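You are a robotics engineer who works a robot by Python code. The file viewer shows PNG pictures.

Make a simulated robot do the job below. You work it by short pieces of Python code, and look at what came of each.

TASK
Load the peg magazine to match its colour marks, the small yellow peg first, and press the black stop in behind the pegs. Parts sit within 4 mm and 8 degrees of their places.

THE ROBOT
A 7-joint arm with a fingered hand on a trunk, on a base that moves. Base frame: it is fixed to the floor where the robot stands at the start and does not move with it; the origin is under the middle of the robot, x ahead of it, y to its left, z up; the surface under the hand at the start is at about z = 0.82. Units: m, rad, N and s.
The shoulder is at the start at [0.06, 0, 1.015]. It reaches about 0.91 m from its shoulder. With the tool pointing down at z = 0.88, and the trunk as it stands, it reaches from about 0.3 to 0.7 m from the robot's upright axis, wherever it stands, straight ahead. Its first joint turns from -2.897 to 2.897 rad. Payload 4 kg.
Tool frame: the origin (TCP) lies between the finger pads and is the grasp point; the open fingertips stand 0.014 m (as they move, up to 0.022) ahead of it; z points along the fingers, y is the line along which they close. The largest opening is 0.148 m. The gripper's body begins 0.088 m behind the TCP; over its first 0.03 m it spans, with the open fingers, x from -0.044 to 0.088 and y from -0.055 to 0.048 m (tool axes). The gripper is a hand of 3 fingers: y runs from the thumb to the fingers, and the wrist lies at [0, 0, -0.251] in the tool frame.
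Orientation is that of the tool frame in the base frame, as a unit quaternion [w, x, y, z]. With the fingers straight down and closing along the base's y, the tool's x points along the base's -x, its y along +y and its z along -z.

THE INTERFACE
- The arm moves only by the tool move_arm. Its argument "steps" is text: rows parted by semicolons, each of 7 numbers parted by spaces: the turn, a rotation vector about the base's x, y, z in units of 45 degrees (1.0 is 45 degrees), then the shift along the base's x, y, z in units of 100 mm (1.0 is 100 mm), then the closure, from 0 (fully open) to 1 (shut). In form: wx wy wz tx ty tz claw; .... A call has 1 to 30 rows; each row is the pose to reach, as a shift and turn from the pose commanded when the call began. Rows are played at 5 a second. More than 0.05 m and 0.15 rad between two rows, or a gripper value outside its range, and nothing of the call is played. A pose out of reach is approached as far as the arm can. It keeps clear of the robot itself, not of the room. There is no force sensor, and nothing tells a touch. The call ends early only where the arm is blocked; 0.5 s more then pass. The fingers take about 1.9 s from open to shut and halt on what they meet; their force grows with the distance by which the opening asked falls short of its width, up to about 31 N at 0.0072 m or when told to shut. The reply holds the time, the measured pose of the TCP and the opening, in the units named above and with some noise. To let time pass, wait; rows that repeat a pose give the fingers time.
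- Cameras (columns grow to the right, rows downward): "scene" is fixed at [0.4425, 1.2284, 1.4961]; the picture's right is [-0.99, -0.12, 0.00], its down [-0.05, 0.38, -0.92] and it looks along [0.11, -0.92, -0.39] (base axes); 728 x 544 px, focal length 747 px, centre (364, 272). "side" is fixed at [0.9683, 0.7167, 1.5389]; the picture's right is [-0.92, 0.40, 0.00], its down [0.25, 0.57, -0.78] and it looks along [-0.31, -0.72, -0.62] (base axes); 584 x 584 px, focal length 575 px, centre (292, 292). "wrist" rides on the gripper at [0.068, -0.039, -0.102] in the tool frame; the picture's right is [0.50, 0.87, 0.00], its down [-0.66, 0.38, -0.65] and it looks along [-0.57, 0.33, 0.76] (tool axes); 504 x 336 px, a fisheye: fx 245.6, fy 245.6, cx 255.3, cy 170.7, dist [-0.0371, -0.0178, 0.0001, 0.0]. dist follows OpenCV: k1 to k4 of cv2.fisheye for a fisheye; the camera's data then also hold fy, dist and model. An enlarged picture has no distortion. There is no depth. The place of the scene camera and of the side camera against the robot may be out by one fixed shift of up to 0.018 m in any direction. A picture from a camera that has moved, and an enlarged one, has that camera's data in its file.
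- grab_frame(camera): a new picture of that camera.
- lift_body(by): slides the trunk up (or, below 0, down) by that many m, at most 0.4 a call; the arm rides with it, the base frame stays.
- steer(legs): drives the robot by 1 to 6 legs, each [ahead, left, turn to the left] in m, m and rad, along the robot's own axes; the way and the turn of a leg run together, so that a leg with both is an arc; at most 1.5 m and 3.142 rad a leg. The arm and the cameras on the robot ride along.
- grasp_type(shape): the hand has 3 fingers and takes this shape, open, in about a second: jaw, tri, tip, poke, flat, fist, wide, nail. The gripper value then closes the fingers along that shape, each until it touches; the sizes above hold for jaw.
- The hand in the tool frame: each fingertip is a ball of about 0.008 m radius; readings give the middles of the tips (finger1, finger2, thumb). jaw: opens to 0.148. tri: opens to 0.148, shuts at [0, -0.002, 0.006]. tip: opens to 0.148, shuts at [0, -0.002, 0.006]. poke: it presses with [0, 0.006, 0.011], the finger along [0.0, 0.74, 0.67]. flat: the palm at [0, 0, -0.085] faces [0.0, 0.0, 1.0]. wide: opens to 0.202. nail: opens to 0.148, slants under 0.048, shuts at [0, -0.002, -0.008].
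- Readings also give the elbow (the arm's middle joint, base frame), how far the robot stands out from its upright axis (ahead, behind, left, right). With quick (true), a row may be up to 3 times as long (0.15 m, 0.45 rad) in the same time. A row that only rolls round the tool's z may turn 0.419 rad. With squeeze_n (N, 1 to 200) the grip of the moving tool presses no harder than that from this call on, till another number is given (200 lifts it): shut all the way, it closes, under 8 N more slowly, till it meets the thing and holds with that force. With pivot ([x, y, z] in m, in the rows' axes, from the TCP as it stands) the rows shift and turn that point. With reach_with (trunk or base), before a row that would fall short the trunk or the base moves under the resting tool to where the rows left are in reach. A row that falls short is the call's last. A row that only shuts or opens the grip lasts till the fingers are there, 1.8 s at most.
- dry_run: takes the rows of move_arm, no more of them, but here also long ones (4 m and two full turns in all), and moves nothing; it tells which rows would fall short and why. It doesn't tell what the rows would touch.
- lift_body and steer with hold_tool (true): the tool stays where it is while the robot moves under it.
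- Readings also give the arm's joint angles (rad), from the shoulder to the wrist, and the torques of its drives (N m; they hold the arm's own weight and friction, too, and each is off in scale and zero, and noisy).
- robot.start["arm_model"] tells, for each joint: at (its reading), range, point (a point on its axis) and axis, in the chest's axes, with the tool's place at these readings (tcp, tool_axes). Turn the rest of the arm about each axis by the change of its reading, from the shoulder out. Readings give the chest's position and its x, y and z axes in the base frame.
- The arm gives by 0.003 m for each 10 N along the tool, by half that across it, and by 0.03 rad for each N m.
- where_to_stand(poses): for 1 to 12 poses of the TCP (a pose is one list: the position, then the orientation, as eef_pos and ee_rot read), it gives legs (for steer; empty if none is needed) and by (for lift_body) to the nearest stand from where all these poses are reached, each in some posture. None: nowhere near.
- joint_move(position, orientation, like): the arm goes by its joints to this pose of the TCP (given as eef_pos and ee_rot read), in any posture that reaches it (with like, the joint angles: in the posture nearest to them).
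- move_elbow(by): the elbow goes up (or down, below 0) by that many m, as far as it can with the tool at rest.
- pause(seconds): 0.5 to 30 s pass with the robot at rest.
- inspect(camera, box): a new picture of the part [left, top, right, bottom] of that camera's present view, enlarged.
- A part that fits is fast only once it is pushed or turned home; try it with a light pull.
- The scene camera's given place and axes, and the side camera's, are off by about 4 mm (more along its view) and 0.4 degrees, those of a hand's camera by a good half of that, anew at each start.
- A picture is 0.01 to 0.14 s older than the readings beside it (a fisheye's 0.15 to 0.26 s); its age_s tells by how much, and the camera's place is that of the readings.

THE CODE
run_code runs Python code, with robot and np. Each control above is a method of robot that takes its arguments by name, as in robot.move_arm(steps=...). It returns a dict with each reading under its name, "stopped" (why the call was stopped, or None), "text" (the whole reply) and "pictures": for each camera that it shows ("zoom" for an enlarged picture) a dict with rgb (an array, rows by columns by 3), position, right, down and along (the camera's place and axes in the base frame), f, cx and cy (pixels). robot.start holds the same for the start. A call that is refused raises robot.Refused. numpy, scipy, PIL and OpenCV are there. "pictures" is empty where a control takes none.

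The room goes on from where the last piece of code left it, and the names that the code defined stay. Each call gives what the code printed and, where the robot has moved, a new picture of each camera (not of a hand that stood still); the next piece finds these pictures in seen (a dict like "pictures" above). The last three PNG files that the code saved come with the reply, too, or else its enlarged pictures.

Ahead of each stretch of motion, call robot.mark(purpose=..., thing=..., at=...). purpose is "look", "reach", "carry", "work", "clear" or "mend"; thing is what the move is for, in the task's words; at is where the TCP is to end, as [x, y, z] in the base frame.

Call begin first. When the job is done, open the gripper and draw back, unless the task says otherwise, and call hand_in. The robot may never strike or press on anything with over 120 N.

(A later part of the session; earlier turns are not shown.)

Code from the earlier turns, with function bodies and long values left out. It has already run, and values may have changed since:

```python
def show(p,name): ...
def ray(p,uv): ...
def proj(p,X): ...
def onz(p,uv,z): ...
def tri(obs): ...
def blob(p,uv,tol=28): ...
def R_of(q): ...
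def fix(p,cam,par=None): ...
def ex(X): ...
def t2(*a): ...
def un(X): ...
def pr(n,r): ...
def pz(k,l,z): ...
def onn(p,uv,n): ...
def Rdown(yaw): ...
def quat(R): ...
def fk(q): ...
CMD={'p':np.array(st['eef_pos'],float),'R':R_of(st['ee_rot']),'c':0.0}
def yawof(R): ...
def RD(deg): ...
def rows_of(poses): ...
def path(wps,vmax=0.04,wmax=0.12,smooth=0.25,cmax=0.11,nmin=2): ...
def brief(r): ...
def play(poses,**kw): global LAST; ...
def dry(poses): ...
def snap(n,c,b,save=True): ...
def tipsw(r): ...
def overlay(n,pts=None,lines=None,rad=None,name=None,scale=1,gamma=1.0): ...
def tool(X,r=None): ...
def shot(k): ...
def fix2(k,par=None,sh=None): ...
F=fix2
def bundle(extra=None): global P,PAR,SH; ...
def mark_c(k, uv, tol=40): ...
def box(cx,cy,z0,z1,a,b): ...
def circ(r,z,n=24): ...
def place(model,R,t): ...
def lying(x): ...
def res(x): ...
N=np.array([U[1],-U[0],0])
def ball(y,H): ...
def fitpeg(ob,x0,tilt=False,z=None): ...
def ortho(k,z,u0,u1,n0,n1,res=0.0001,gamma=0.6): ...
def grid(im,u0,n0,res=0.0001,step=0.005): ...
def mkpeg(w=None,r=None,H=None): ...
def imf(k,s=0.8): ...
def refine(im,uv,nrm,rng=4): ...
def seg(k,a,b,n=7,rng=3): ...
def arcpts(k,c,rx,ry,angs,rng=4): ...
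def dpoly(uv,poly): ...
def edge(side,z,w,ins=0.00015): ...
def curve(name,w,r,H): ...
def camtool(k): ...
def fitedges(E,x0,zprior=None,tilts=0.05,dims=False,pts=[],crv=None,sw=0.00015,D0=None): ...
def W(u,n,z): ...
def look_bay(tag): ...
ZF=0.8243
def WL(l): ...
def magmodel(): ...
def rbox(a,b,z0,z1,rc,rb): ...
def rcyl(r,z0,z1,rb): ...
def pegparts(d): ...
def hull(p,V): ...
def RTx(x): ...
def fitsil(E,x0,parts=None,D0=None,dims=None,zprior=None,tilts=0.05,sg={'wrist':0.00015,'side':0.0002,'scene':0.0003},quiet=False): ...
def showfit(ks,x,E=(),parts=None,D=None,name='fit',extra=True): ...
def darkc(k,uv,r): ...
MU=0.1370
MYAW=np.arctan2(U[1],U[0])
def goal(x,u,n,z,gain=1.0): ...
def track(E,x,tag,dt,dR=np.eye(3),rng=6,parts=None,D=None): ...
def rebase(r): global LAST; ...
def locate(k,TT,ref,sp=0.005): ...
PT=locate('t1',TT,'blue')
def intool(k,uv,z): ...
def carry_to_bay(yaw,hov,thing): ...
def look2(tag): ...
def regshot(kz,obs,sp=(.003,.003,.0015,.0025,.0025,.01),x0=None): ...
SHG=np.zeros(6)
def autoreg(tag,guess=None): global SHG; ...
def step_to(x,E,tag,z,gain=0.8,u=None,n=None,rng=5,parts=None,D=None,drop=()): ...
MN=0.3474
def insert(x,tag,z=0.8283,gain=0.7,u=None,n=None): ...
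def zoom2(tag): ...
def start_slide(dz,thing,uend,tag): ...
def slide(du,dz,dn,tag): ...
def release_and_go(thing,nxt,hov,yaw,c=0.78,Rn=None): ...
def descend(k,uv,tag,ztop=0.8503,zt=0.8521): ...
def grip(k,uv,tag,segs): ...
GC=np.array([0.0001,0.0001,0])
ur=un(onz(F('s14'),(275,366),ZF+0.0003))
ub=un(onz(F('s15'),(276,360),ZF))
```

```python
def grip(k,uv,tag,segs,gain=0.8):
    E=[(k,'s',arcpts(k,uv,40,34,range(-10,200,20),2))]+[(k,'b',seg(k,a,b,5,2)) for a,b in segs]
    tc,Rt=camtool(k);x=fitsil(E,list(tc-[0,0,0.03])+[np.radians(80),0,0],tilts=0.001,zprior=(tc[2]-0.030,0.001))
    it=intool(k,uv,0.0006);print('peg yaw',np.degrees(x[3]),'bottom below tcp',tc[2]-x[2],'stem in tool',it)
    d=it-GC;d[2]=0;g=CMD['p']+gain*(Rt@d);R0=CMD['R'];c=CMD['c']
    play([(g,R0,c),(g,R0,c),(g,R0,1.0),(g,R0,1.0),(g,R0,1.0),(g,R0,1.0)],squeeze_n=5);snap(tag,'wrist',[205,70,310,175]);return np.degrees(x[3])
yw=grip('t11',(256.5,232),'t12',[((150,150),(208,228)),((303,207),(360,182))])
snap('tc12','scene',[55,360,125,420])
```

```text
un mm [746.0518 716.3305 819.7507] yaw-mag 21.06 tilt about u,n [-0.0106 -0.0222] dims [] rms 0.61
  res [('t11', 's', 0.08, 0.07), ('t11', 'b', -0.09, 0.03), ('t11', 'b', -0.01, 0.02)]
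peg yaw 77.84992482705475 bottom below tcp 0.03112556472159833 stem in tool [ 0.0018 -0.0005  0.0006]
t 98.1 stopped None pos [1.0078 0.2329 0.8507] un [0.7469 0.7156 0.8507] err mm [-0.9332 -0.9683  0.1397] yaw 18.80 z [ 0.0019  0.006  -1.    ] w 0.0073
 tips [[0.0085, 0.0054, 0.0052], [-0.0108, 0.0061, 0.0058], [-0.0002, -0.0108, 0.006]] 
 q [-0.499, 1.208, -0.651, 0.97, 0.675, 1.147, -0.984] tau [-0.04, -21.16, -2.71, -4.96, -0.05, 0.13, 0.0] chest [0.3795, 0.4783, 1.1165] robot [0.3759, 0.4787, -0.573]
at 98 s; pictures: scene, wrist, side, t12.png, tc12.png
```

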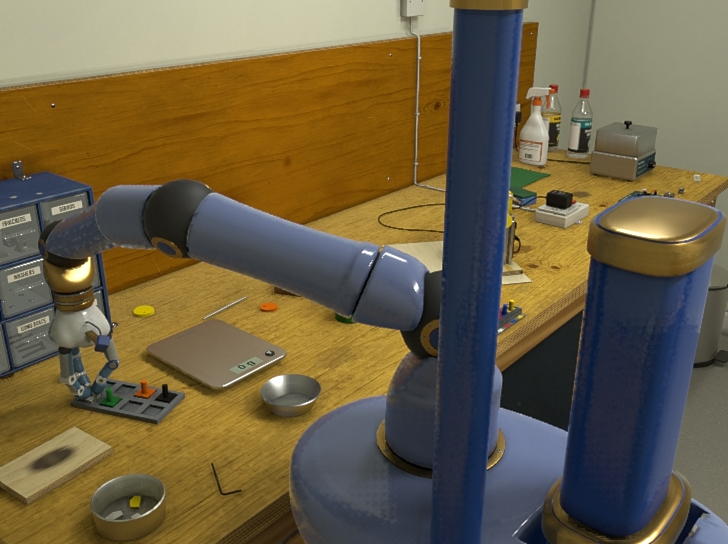

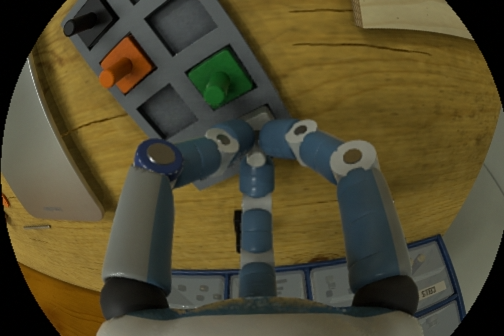

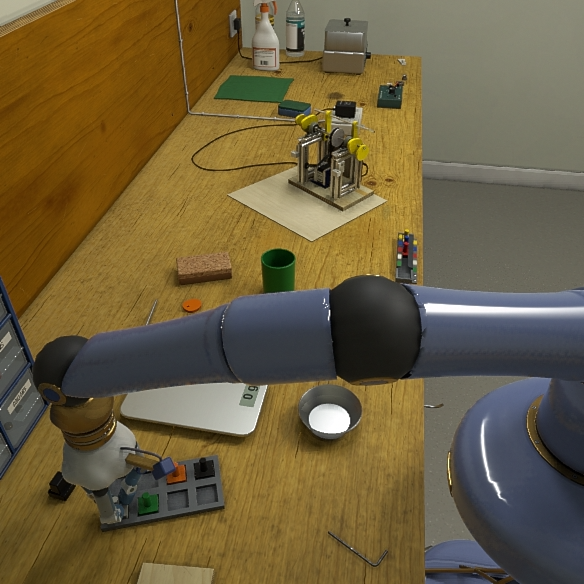

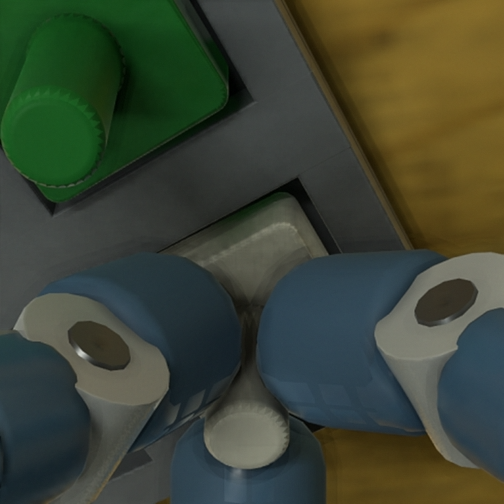

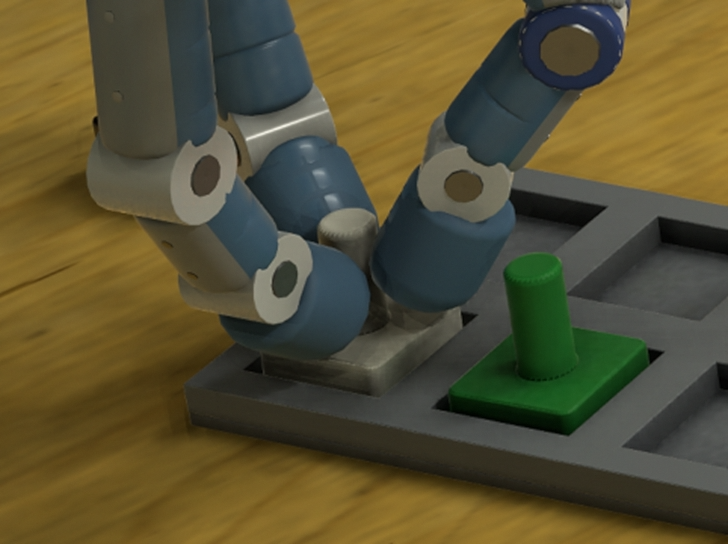

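```python
r=carry_to_bay(-1.6,W(MU+0.001,MN+0.0005,0.8665),'white peg');look2('16')
```

```text
26
t 103.6 stopped None pos [ 0.3658 -0.0761  0.8666] un [0.1367 0.3477 0.8666] err mm [-0.858  -0.9979  0.1   ] yaw -1.78 z [-0.0043 -0.0042 -1.    ] w 0.006
 tips [[0.0084, 0.0057, 0.0057], [-0.0107, 0.0073, 0.0062], [0.0, -0.0098, 0.0055]] 
 q [0.639, 0.96, -0.737, 1.538, 0.745, 0.937, -2.157] tau [-0.42, -18.04, -3.62, -4.07, -0.06, 0.05, 0.0] chest [0.3787, 0.4797, 1.1154] robot [0.3759, 0.4787, -0.573]
at 104 s; pictures: scene, wrist, side, a16.png, s16.png
```

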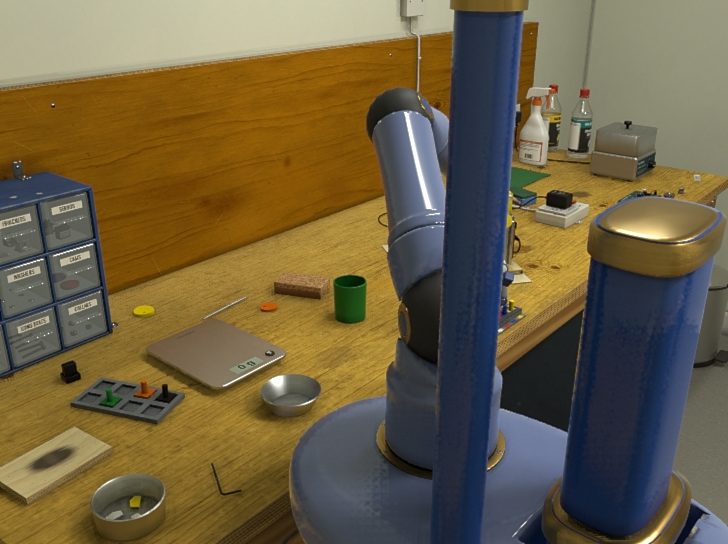

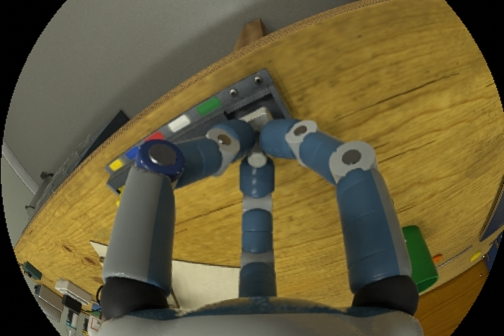

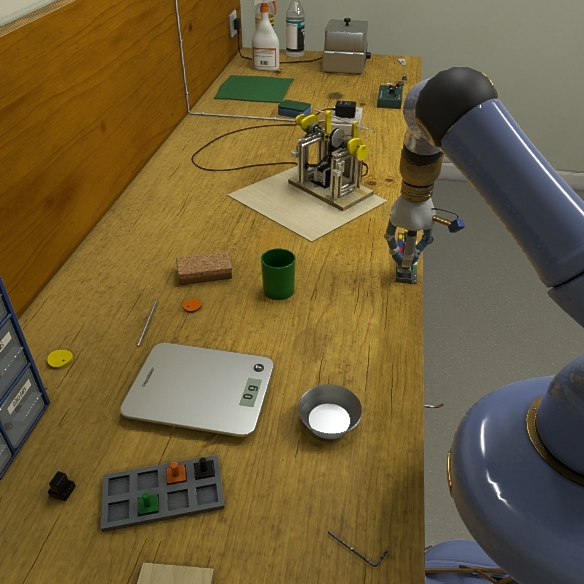

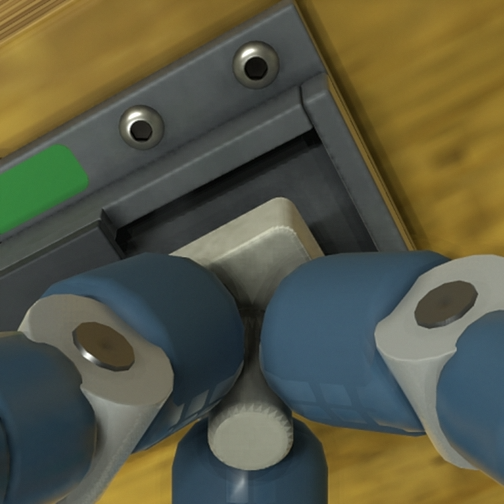

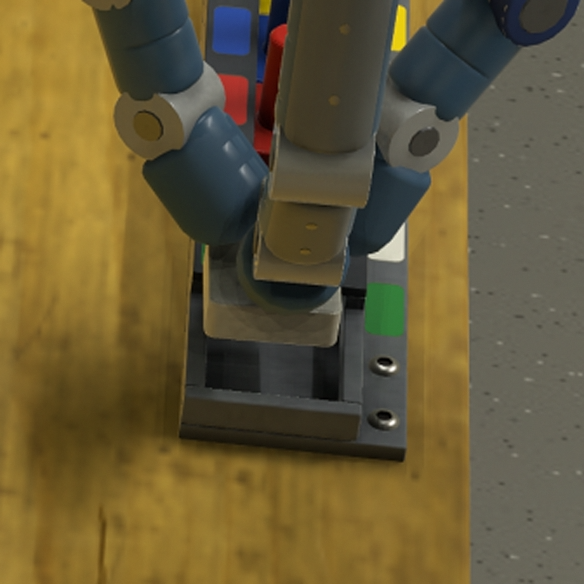

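```python
autoreg('16',[(141,130),(256,67)])
E16=[('a16','b',seg('a16',(177,250),(270,199))),('a16','b',seg('a16',(297,209),(323,251),4,2)),('a16','s',arcpts('a16',(250.5,434),43,36,range(10,180,20),2)),
('s16','b',seg('s16',(212,340),(327,347))),('s16','b',seg('s16',(206,265),(202,328),6,2)),('s16','b',seg('s16',(343,298),(337,338),5,2))]
x16=fitsil(E16,list(W(MU,MN,0.840))+[MYAW,0,0]);showfit(['a16','s16'],x16,E16);print('tcp z',camtool('a16')[0][2]+SHG[2])
```

```text
shot corr [-0.2419 -0.1759  0.3542  0.0122  0.0256 -1.4268] res [-0.3 -0.   0.3  0. ]
9 [ 0.4 -0.7] 0.98; 8 [ 0.3 -1. ] 0.65; 5 [ 1.5 -0.3] 0.74; shot corr [-0.2994  0.0783  1.0929 -0.1216  0.1711  1.106 ] res [-0.  -0.5  0.3 -0.  -0.2  0.4]
un mm [135.1144 349.5034 839.4895] yaw-mag 1.86 tilt about u,n [1.1194 0.6831] dims [] rms 0.91
  res [('a16', 'b', 0.07, 0.03), ('a16', 'b', 0.04, 0.01), ('a16', 's', -0.02, 0.04), ('s16', 'b', -0.13, 0.11), ('s16', 'b', -0.02, 0.33), ('s16', 'b', -0.23, 0.11)]
tcp z 0.868277476915222
at 104 s; pictures: fit.png
```

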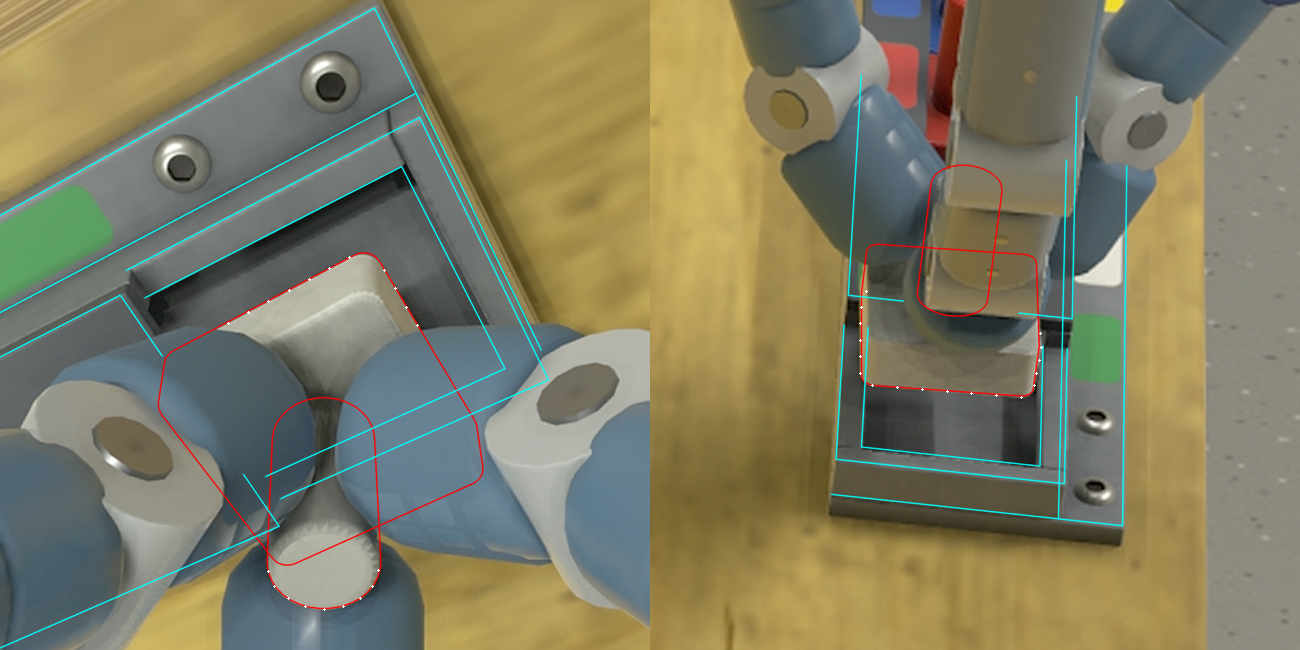

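```python
x17,E17=step_to(x16,E16,'17',0.8328,gain=0.9,rng=4,n=MN-0.0003);zoom2('17')
```

```text
move mm [ 2.2351 -2.7837 -6.7544]
t 104.9 stopped None pos [ 0.3647 -0.0727  0.8604] un [0.1389 0.3449 0.8604] err mm [-0.8533 -0.9927  0.6544] yaw -3.24 z [ 0.0053 -0.0143 -0.9999] w 0.0079
 tips [[0.0084, 0.0057, 0.0057], [-0.0107, 0.0073, 0.0062], [0.0001, -0.0108, 0.0055]] 
 q [0.646, 0.955, -0.724, 1.569, 0.768, 0.904, -2.162] tau [-0.59, -18.01, -3.56, -4.03, -0.06, 0.05, 0.05] chest [0.3787, 0.4798, 1.1154] robot [0.3759, 0.4787, -0.573]
shot corr [ 0.4292 -0.5024  0.351   0.0272 -0.0146 -2.6915] res [-0.3 -0.1  0.3  0.2]
9 [ 1.1 -1.4] 0.95; 8 [2.2 0.3] 0.79; 5 [ 3.  -1.6] 0.73; shot corr [ 0.1517 -0.1705  1.6711 -0.0343  0.0809 -8.3568] res [ 0.4 -0.7  0.1 -0.5  0.   2.2 -0.4 -1.2]
un mm [137.2397 346.5113 833.5945] yaw-mag -0.36 tilt about u,n [ 1.2553 -0.5205] dims [] rms 0.97
  res [('a17', 'b', 0.02, 0.06), ('a17', 'b', -0.02, 0.04), ('a17', 's', 0.08, 0.17), ('s17', 'b', 0.02, 0.15), ('s17', 'b', 0.12, 0.08), ('s17', 'b', 0.16, 0.3)]
at 105 s; pictures: scene, wrist, side, s17.png, fit.png, z.png
```

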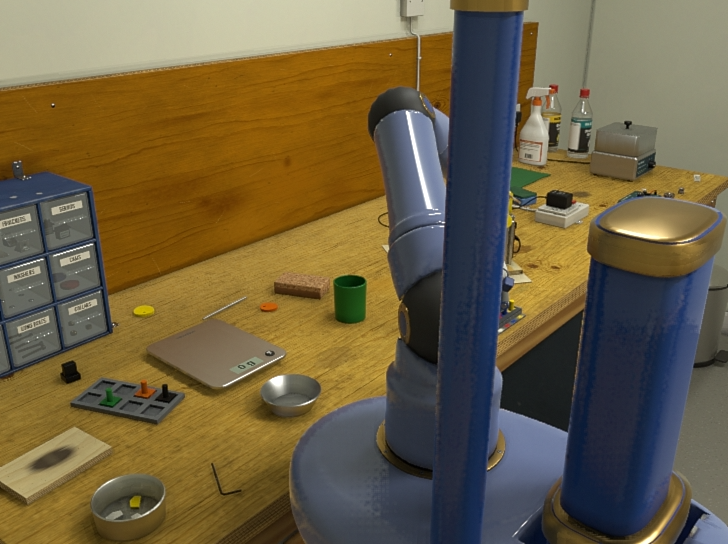

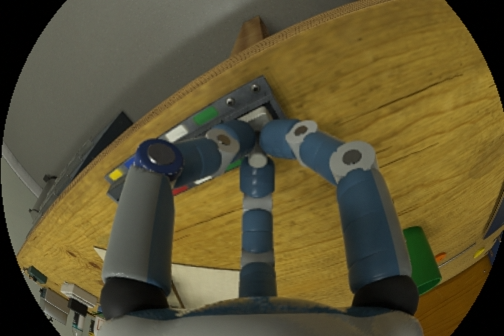

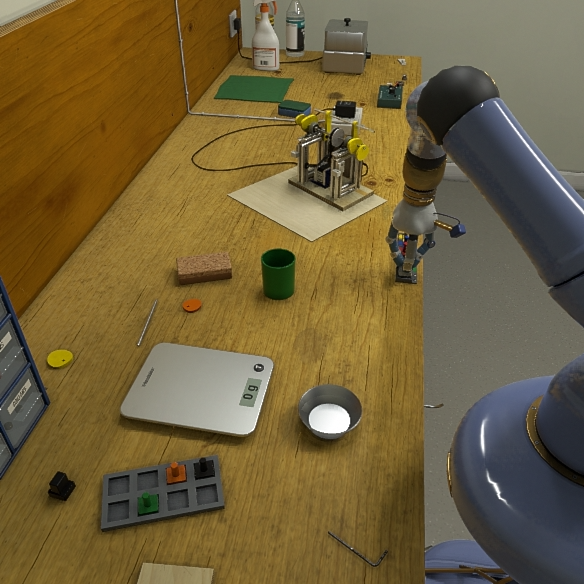

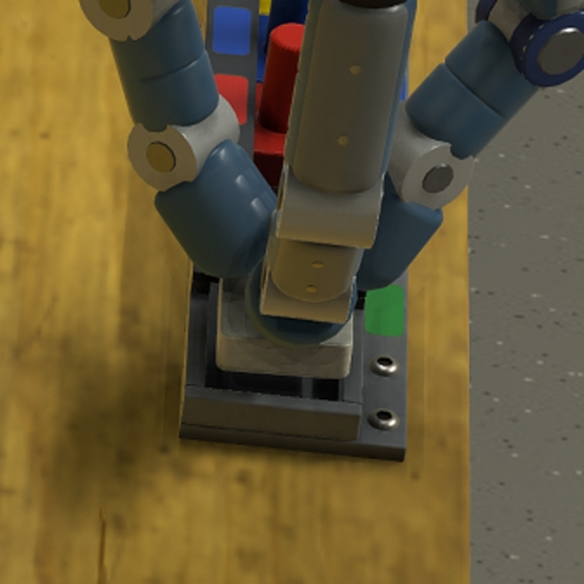

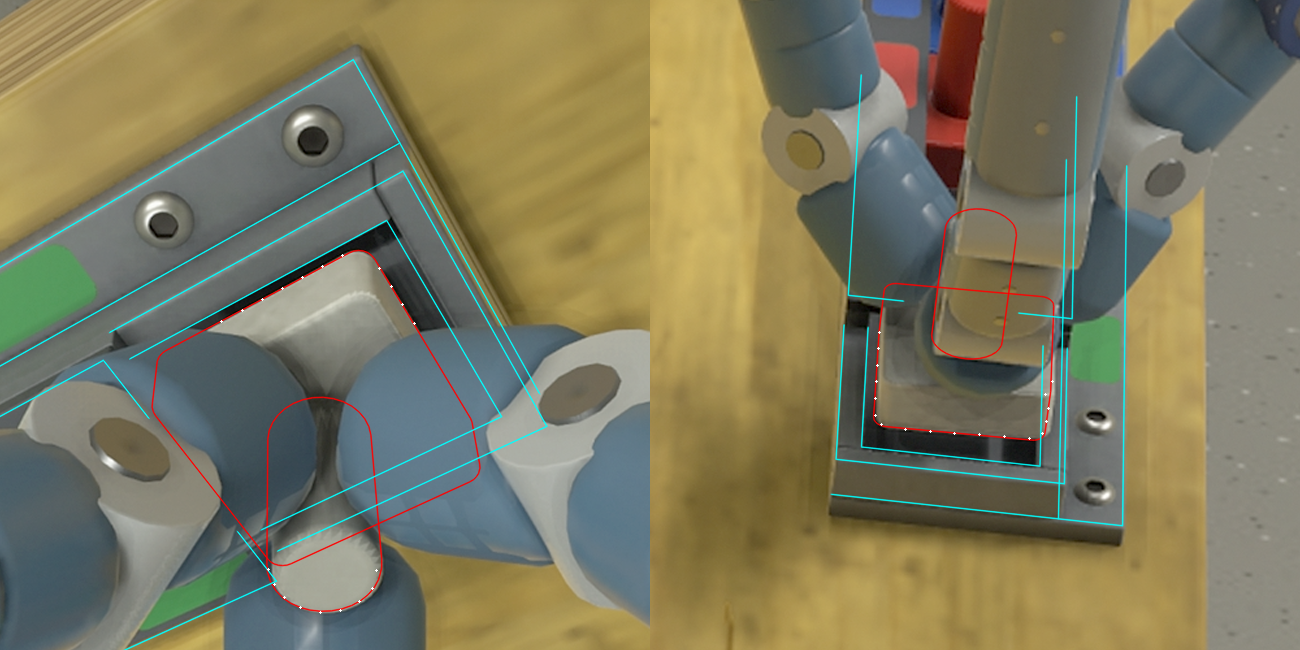

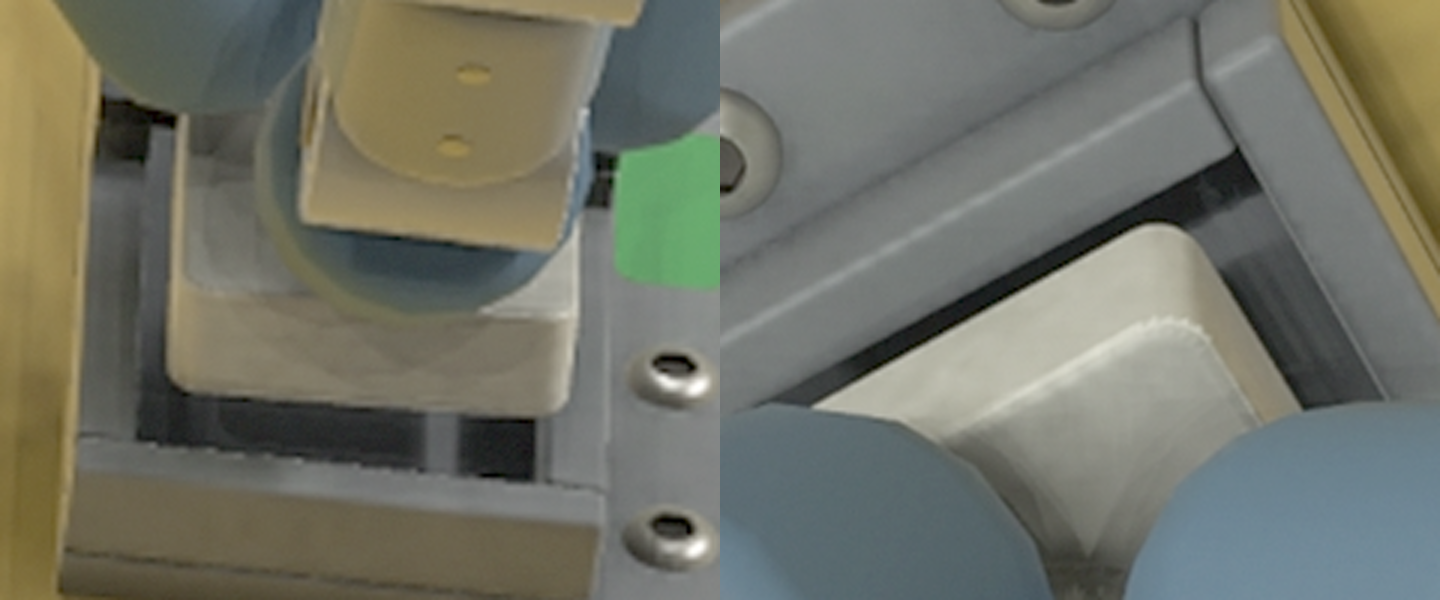

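```python
x17b=x17.copy();x17b[:3]-=0.0003*N
pg,Rg=goal(x17b,MU,MN,0.8321,0.4);print((un(pg)-un(CMD['p']))*1000)
pm=pg.copy();pm[2]=(pg[2]+CMD['p'][2])/2
play([(pm,Rg,1),(pg,Rg,1),(pg,Rg,1)]);look2('18');zoom2('18')
```

```text
[-0.3385  0.9525 -1.4944]
t 105.6 stopped None pos [ 0.3654 -0.0732  0.8581] un [0.1389 0.3458 0.8581] err mm [-0.7648 -0.6878 -0.1512] yaw -3.23 z [ 0.0149 -0.0245 -0.9996] w 0.0079
 tips [[0.0084, 0.0057, 0.0057], [-0.0107, 0.0073, 0.0062], [0.0001, -0.0108, 0.0055]] 
 q [0.654, 0.951, -0.714, 1.574, 0.778, 0.895, -2.176] tau [-0.02, -17.48, -3.33, -4.3, -0.02, 0.08, 0.05] chest [0.3787, 0.4798, 1.1154] robot [0.3759, 0.4787, -0.573]
at 106 s; pictures: scene, wrist, side, a18.png, s18.png, z.png
```

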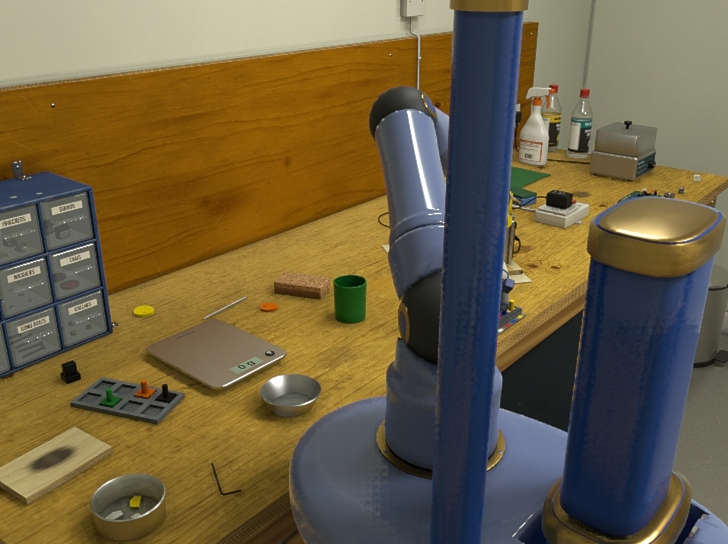

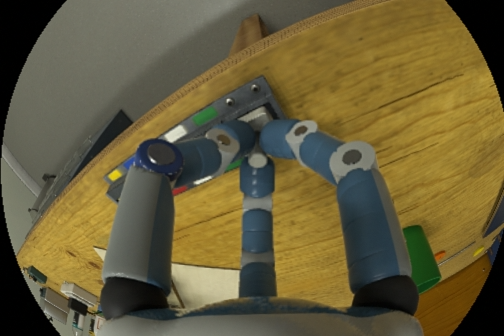

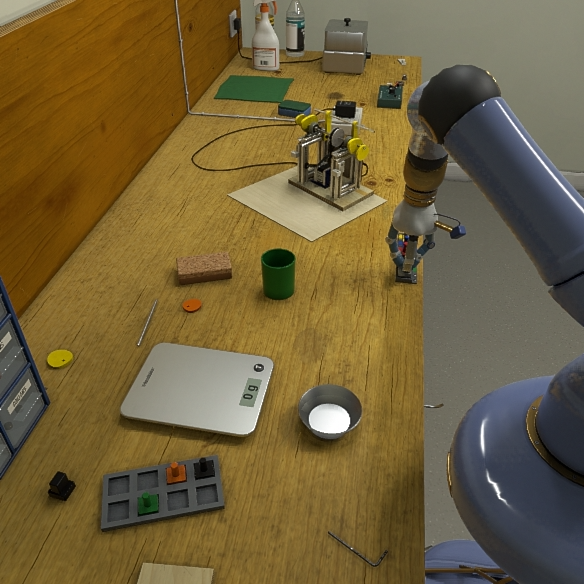

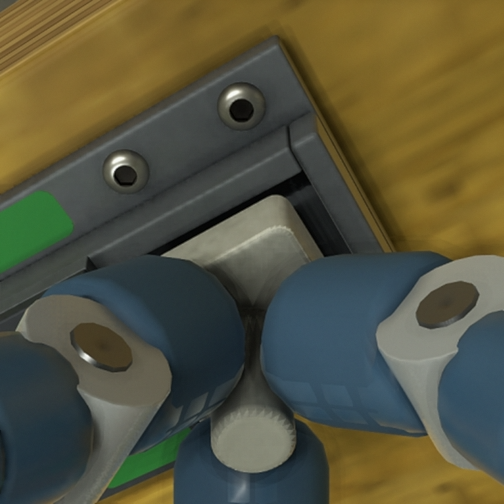

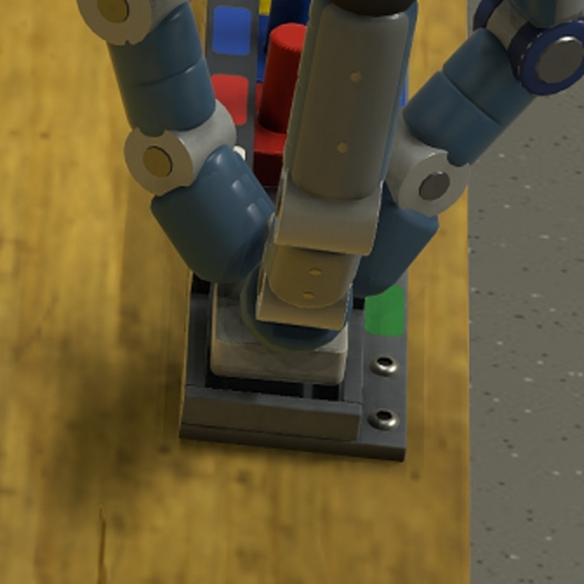

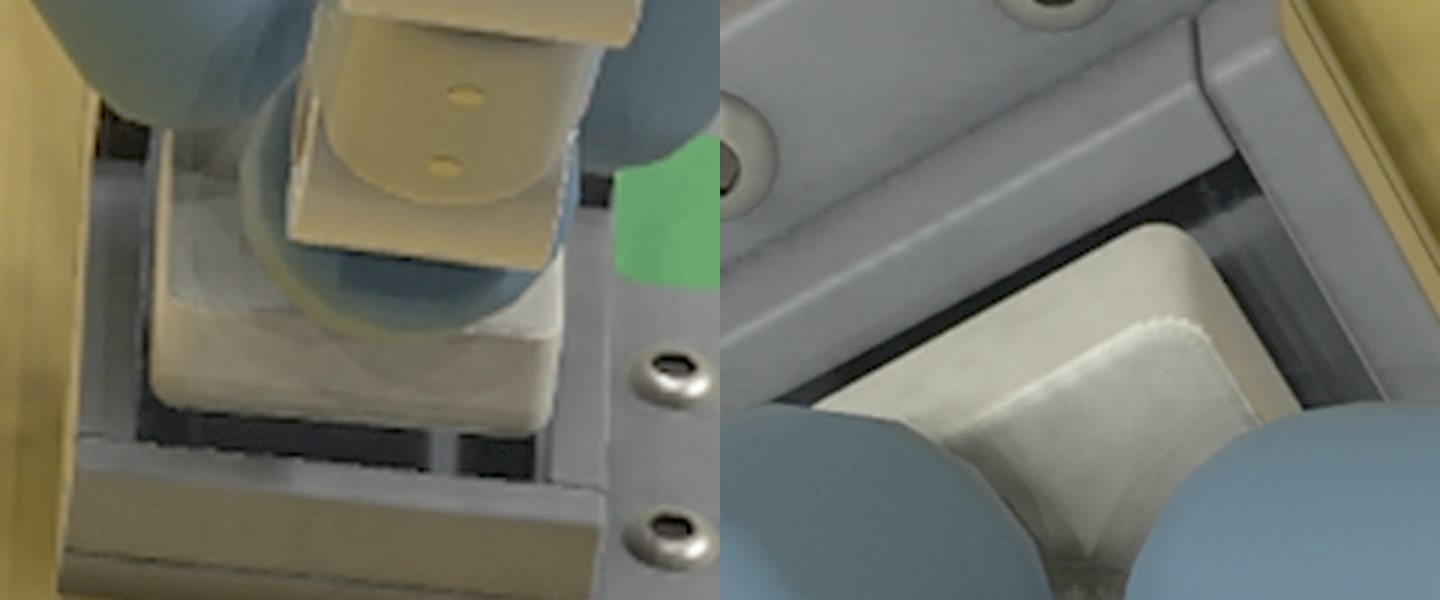

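```python
p0=CMD['p'].copy();Rg=CMD['R']
play([(p0+W(0,0.0003,-d),Rg,1) for d in (0.0004,0.0012,0.0024,0.0038,0.0038)]);look2('19');zoom2('19')
```

```text
t 106.8 stopped None pos [ 0.3661 -0.0727  0.8548] un [0.1397 0.3461 0.8548] err mm [-0.3158 -0.0235  0.3488] yaw -3.23 z [ 0.0149 -0.0245 -0.9996] w 0.0079
 tips [[0.0078, 0.0037, 0.0046], [-0.0114, 0.0061, 0.0061], [0.0006, -0.0118, 0.0044]] 
 q [0.654, 0.956, -0.707, 1.576, 0.782, 0.887, -2.176] tau [-0.33, -17.14, -3.42, -4.25, 0.03, 0.05, 0.06] chest [0.3788, 0.4798, 1.1154] robot [0.3759, 0.4787, -0.573]
at 107 s; pictures: scene, wrist, side, a19.png, s19.png, z.png
```

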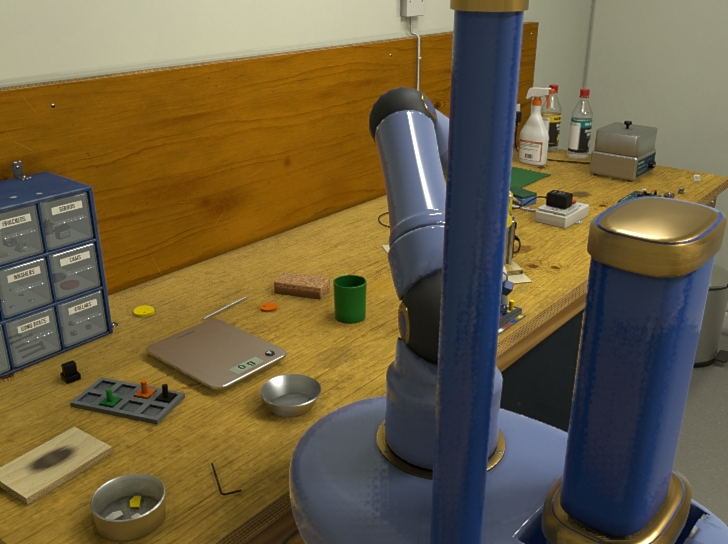

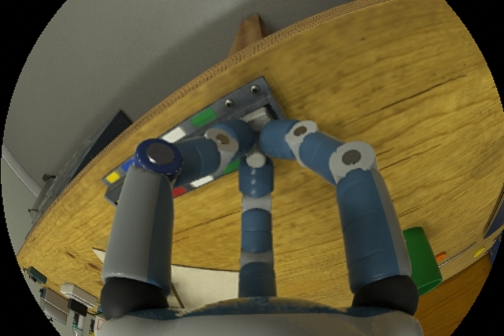

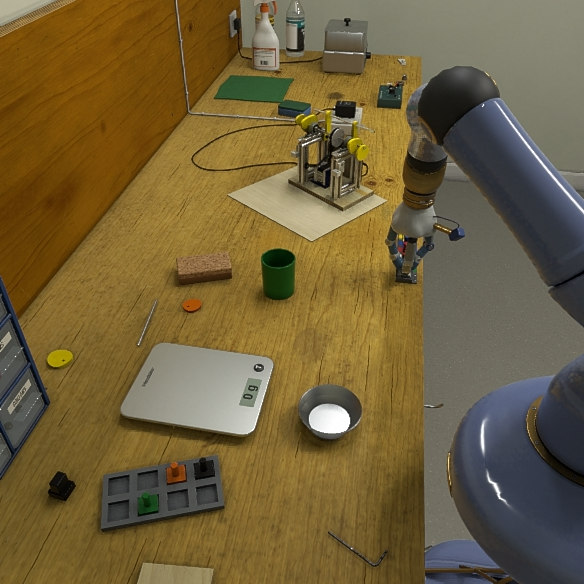

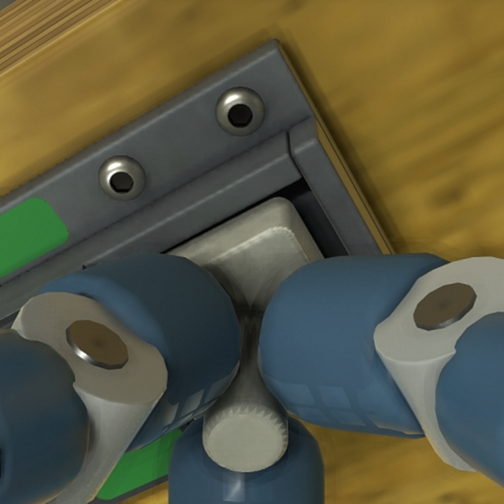

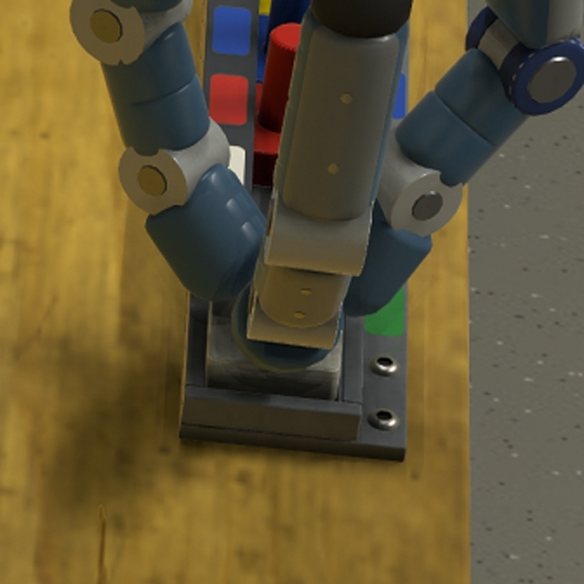

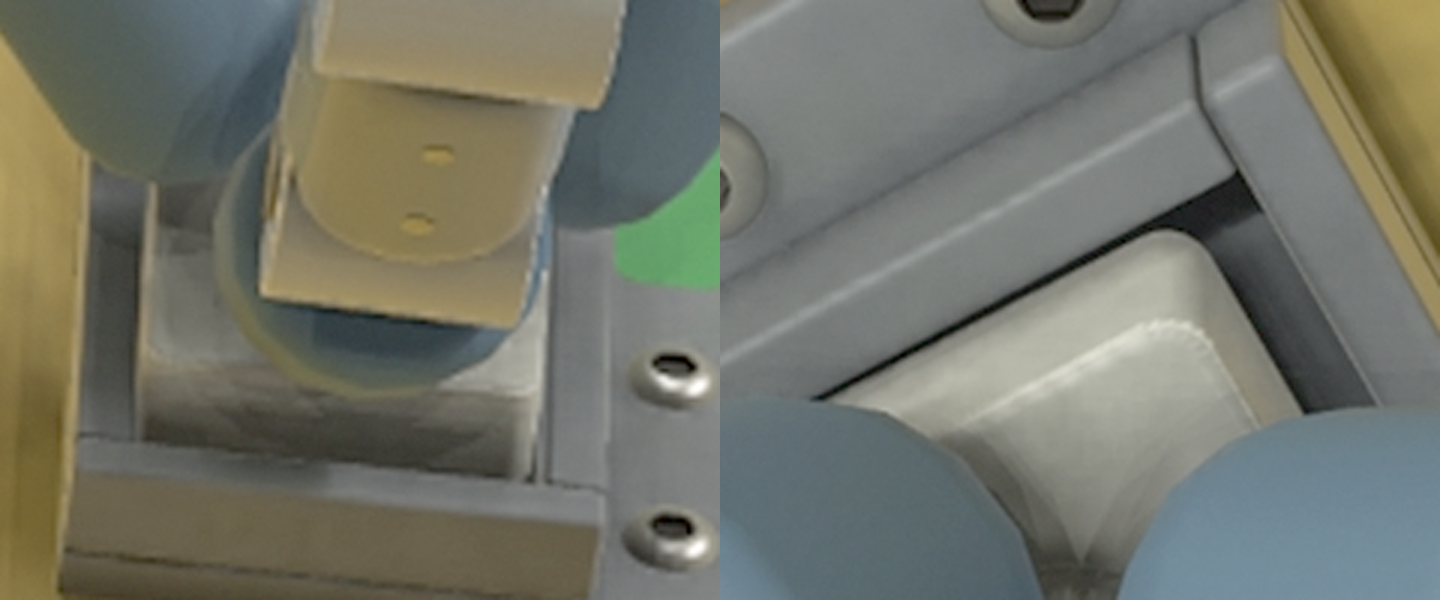

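```python
start_slide(0.0033,'white peg',0.085,'20')
```

```text
t 108.8 stopped None pos [ 0.3576 -0.0864  0.8516] un [0.1236 0.3465 0.8516] err mm [-1.1474 -2.0104  0.4488] yaw -3.07 z [ 0.015  -0.0216 -0.9997] w 0.0082
 tips [[0.008, 0.0052, 0.0046], [-0.0114, 0.0061, 0.0061], [0.0006, -0.0118, 0.0044]] 
 q [0.681, 1.0, -0.719, 1.506, 0.794, 0.923, -2.176] tau [0.03, -17.86, -3.2, -3.85, -0.03, 0.16, 0.01] chest [0.3791, 0.4783, 1.1145] robot [0.3759, 0.4787, -0.573]
at 109 s; pictures: scene, wrist, side, a20.png, s20.png
```

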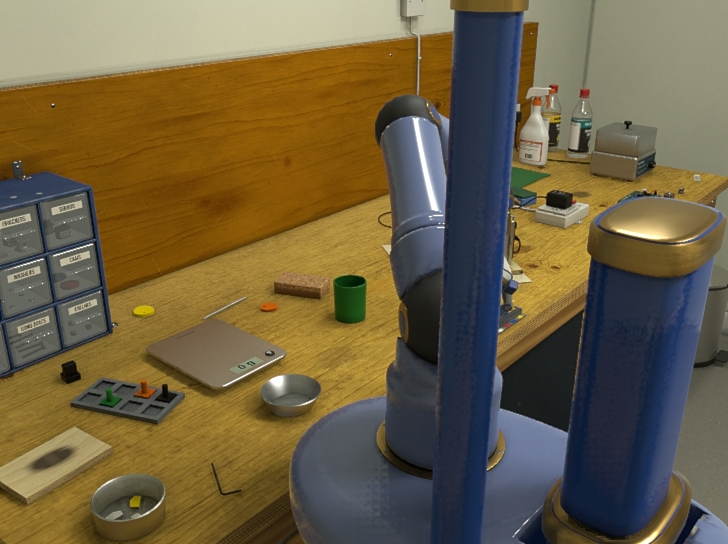

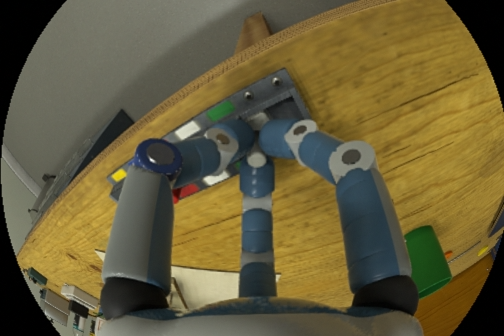

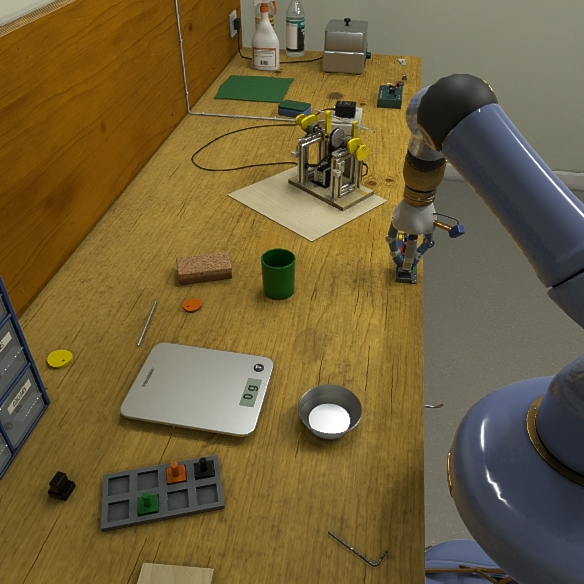

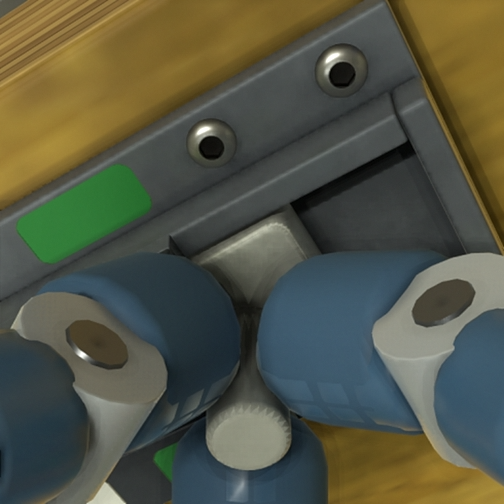

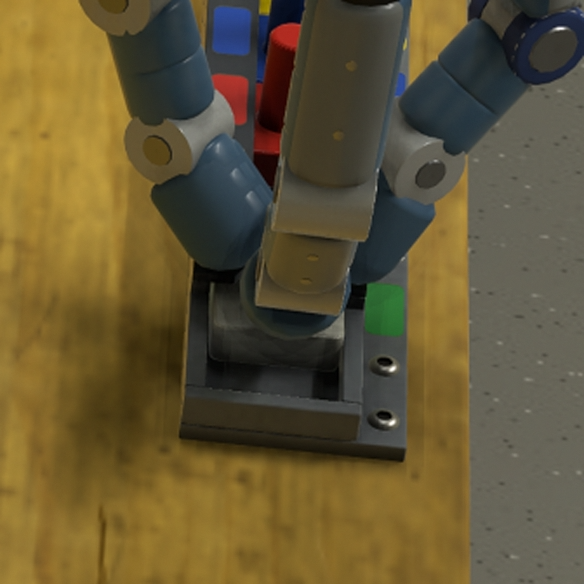

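```python
ur=un(onz(F('s20'),(275,366),ZF+0.0003));print(ur)
slide(ur[0]-0.0973+0.0008,-0.0002,0.0,'21')
```

```text
[0.135  0.3465 0.8246]
t 110.4 stopped None pos [ 0.3377 -0.1174  0.8513] un [0.0868 0.3468 0.8513] err mm [ 0.0169 -0.8357  0.3488] yaw -3.15 z [ 0.0163 -0.0231 -0.9996] w 0.0082
 tips [[0.008, 0.0052, 0.0046], [-0.0114, 0.0061, 0.0061], [0.0006, -0.0118, 0.0044]] 
 q [0.764, 1.077, -0.71, 1.319, 0.771, 1.005, -2.135] tau [0.15, -19.58, -3.77, -4.81, 0.0, -0.26, 0.05] chest [0.3791, 0.4784, 1.1146] robot [0.3759, 0.4787, -0.573]
at 110 s; pictures: scene, wrist, side, a21.png, s21.png
```

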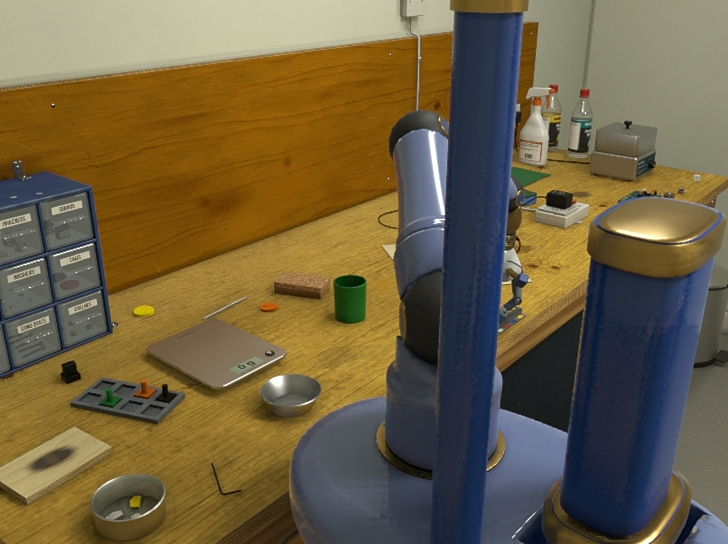

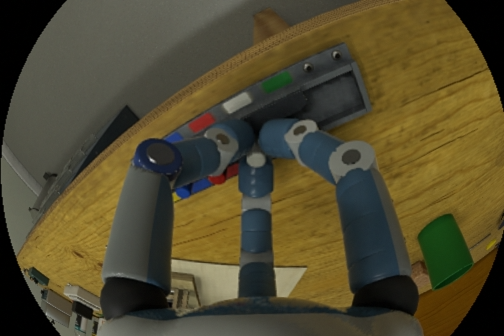

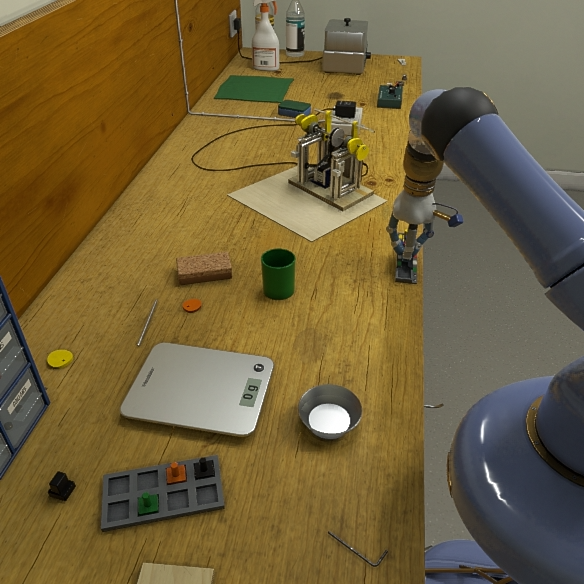

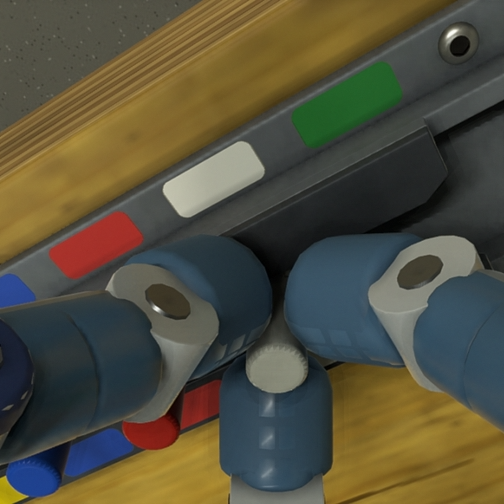

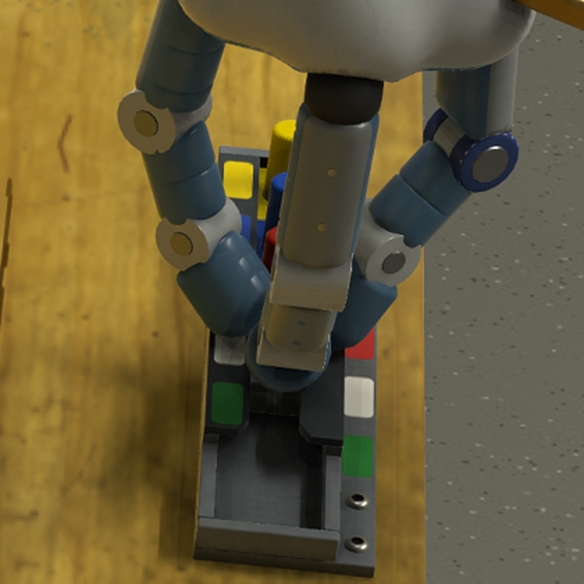

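```python
ub=un(onz(F('s21'),(275,415),ZF));print('rear edge',ub,'stems',[un(onz(F('a21'),uv,0.854)) for uv in [(277,368),(150,428),(33,476)]])
if abs(ub[0]-0.0975)<0.002:
    hg=PT['green']+[0.002,-0.001,0];hg[2]=0.885
    release_and_go('white peg','green peg',hg,18.9)
    snap('t13','wrist',[170,40,345,215]);snap('stw','wrist',[235,170,315,250])
```

```text
rear edge [0.0971 0.3461 0.8243] stems [array([0.0859, 0.346 , 0.854 ]), array([0.0604, 0.3467, 0.854 ]), array([0.035 , 0.3459, 0.854 ])]
t 112.8 stopped None pos [ 0.3422 -0.114   0.8848] un [0.0921 0.3487 0.8848] err mm [ 0.6527  0.3132 -0.1512] yaw -3.31 z [ 0.0163 -0.0231 -0.9996] w 0.034
 tips [[0.0209, 0.0113, 0.0056], [-0.0208, 0.0123, 0.0058], [0.0, -0.0243, 0.0046]] 
 q [0.738, 1.009, -0.73, 1.344, 0.737, 1.042, -2.114] tau [0.23, -18.32, -3.61, -4.86, -0.1, 0.11, 0.05] chest [0.3791, 0.4783, 1.1145] robot [0.3759, 0.4787, -0.573]
t 117.0 stopped None pos [0.9695 0.2395 0.8847] un [0.7314 0.6799 0.8847] err mm [-0.068  -0.7533 -0.3   ] yaw 18.96 z [-0.0016  0.0012 -1.    ] w 0.034
 tips [[0.0209, 0.0113, 0.0056], [-0.0208, 0.0123, 0.0058], [0.0, -0.0243, 0.0046]] 
 q [-0.578, 1.035, -0.682, 1.244, 0.658, 1.086, -1.066] tau [-0.01, -19.91, -2.88, -4.62, 0.05, 0.05, -0.01] chest [0.3793, 0.4784, 1.1145] robot [0.3759, 0.4787, -0.573]
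at 117 s; pictures: scene, wrist, side, t13.png, stw.png
```

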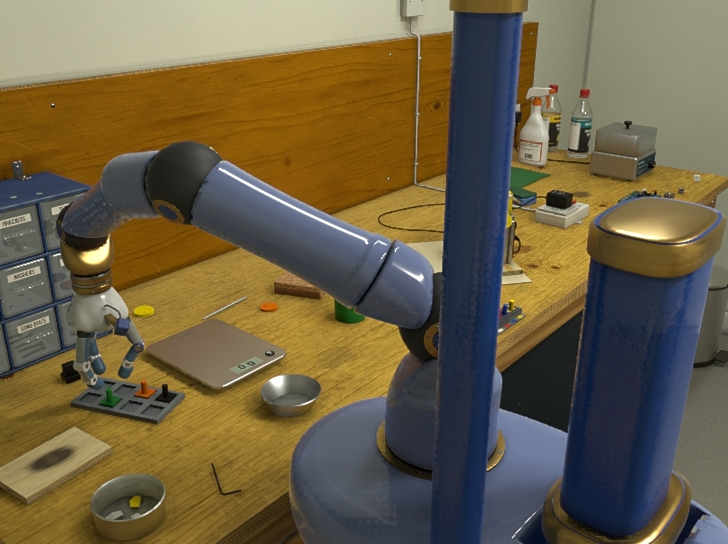

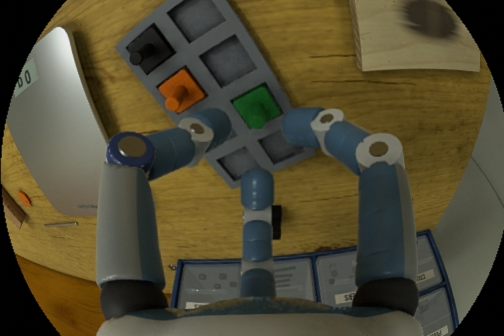

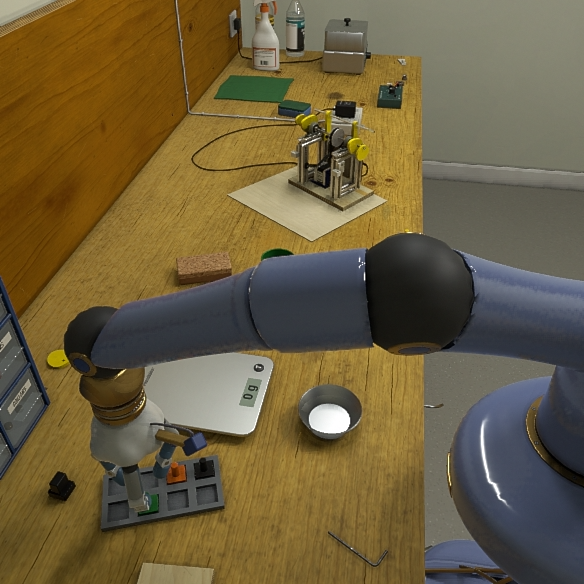

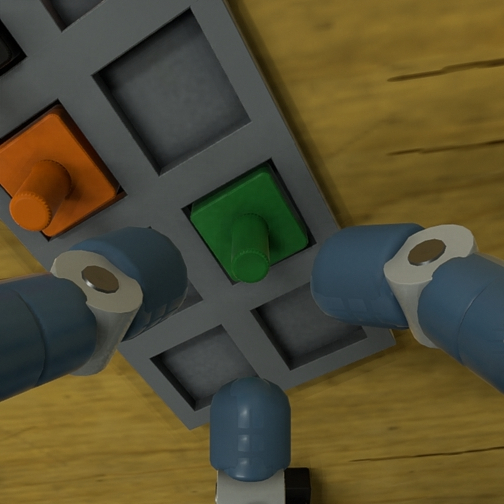

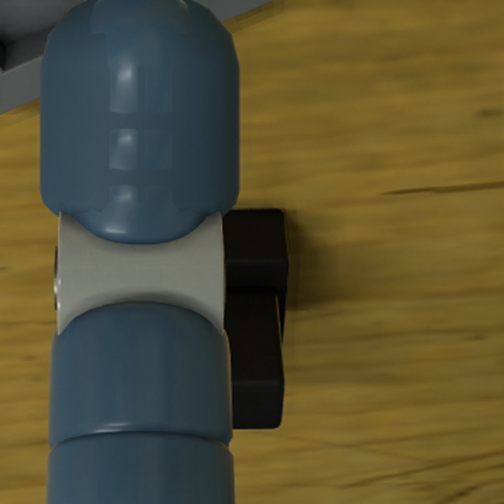

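```python
descend('t13',(251,265),'t14',zt=0.8522)
```

```text
shift mm [  0.079    0.085  -33.2554]
t 118.2 stopped None pos [0.9688 0.2385 0.8518] un [0.7302 0.6799 0.8518] err mm [-0.847  -1.8383  0.0554] yaw 18.80 z [ 0.  0. -1.] w 0.034
 tips [[0.0209, 0.0113, 0.0056], [-0.0208, 0.0123, 0.0058], [0.0, -0.0243, 0.0046]] 
 q [-0.562, 1.086, -0.649, 1.244, 0.674, 1.026, -1.075] tau [-0.22, -20.25, -3.03, -4.49, -0.01, 0.04, 0.01] chest [0.3794, 0.4784, 1.1145] robot [0.3759, 0.4787, -0.573]
[0.9685 0.2402 0.8528]
at 118 s; pictures: scene, wrist, side, t14.png
```

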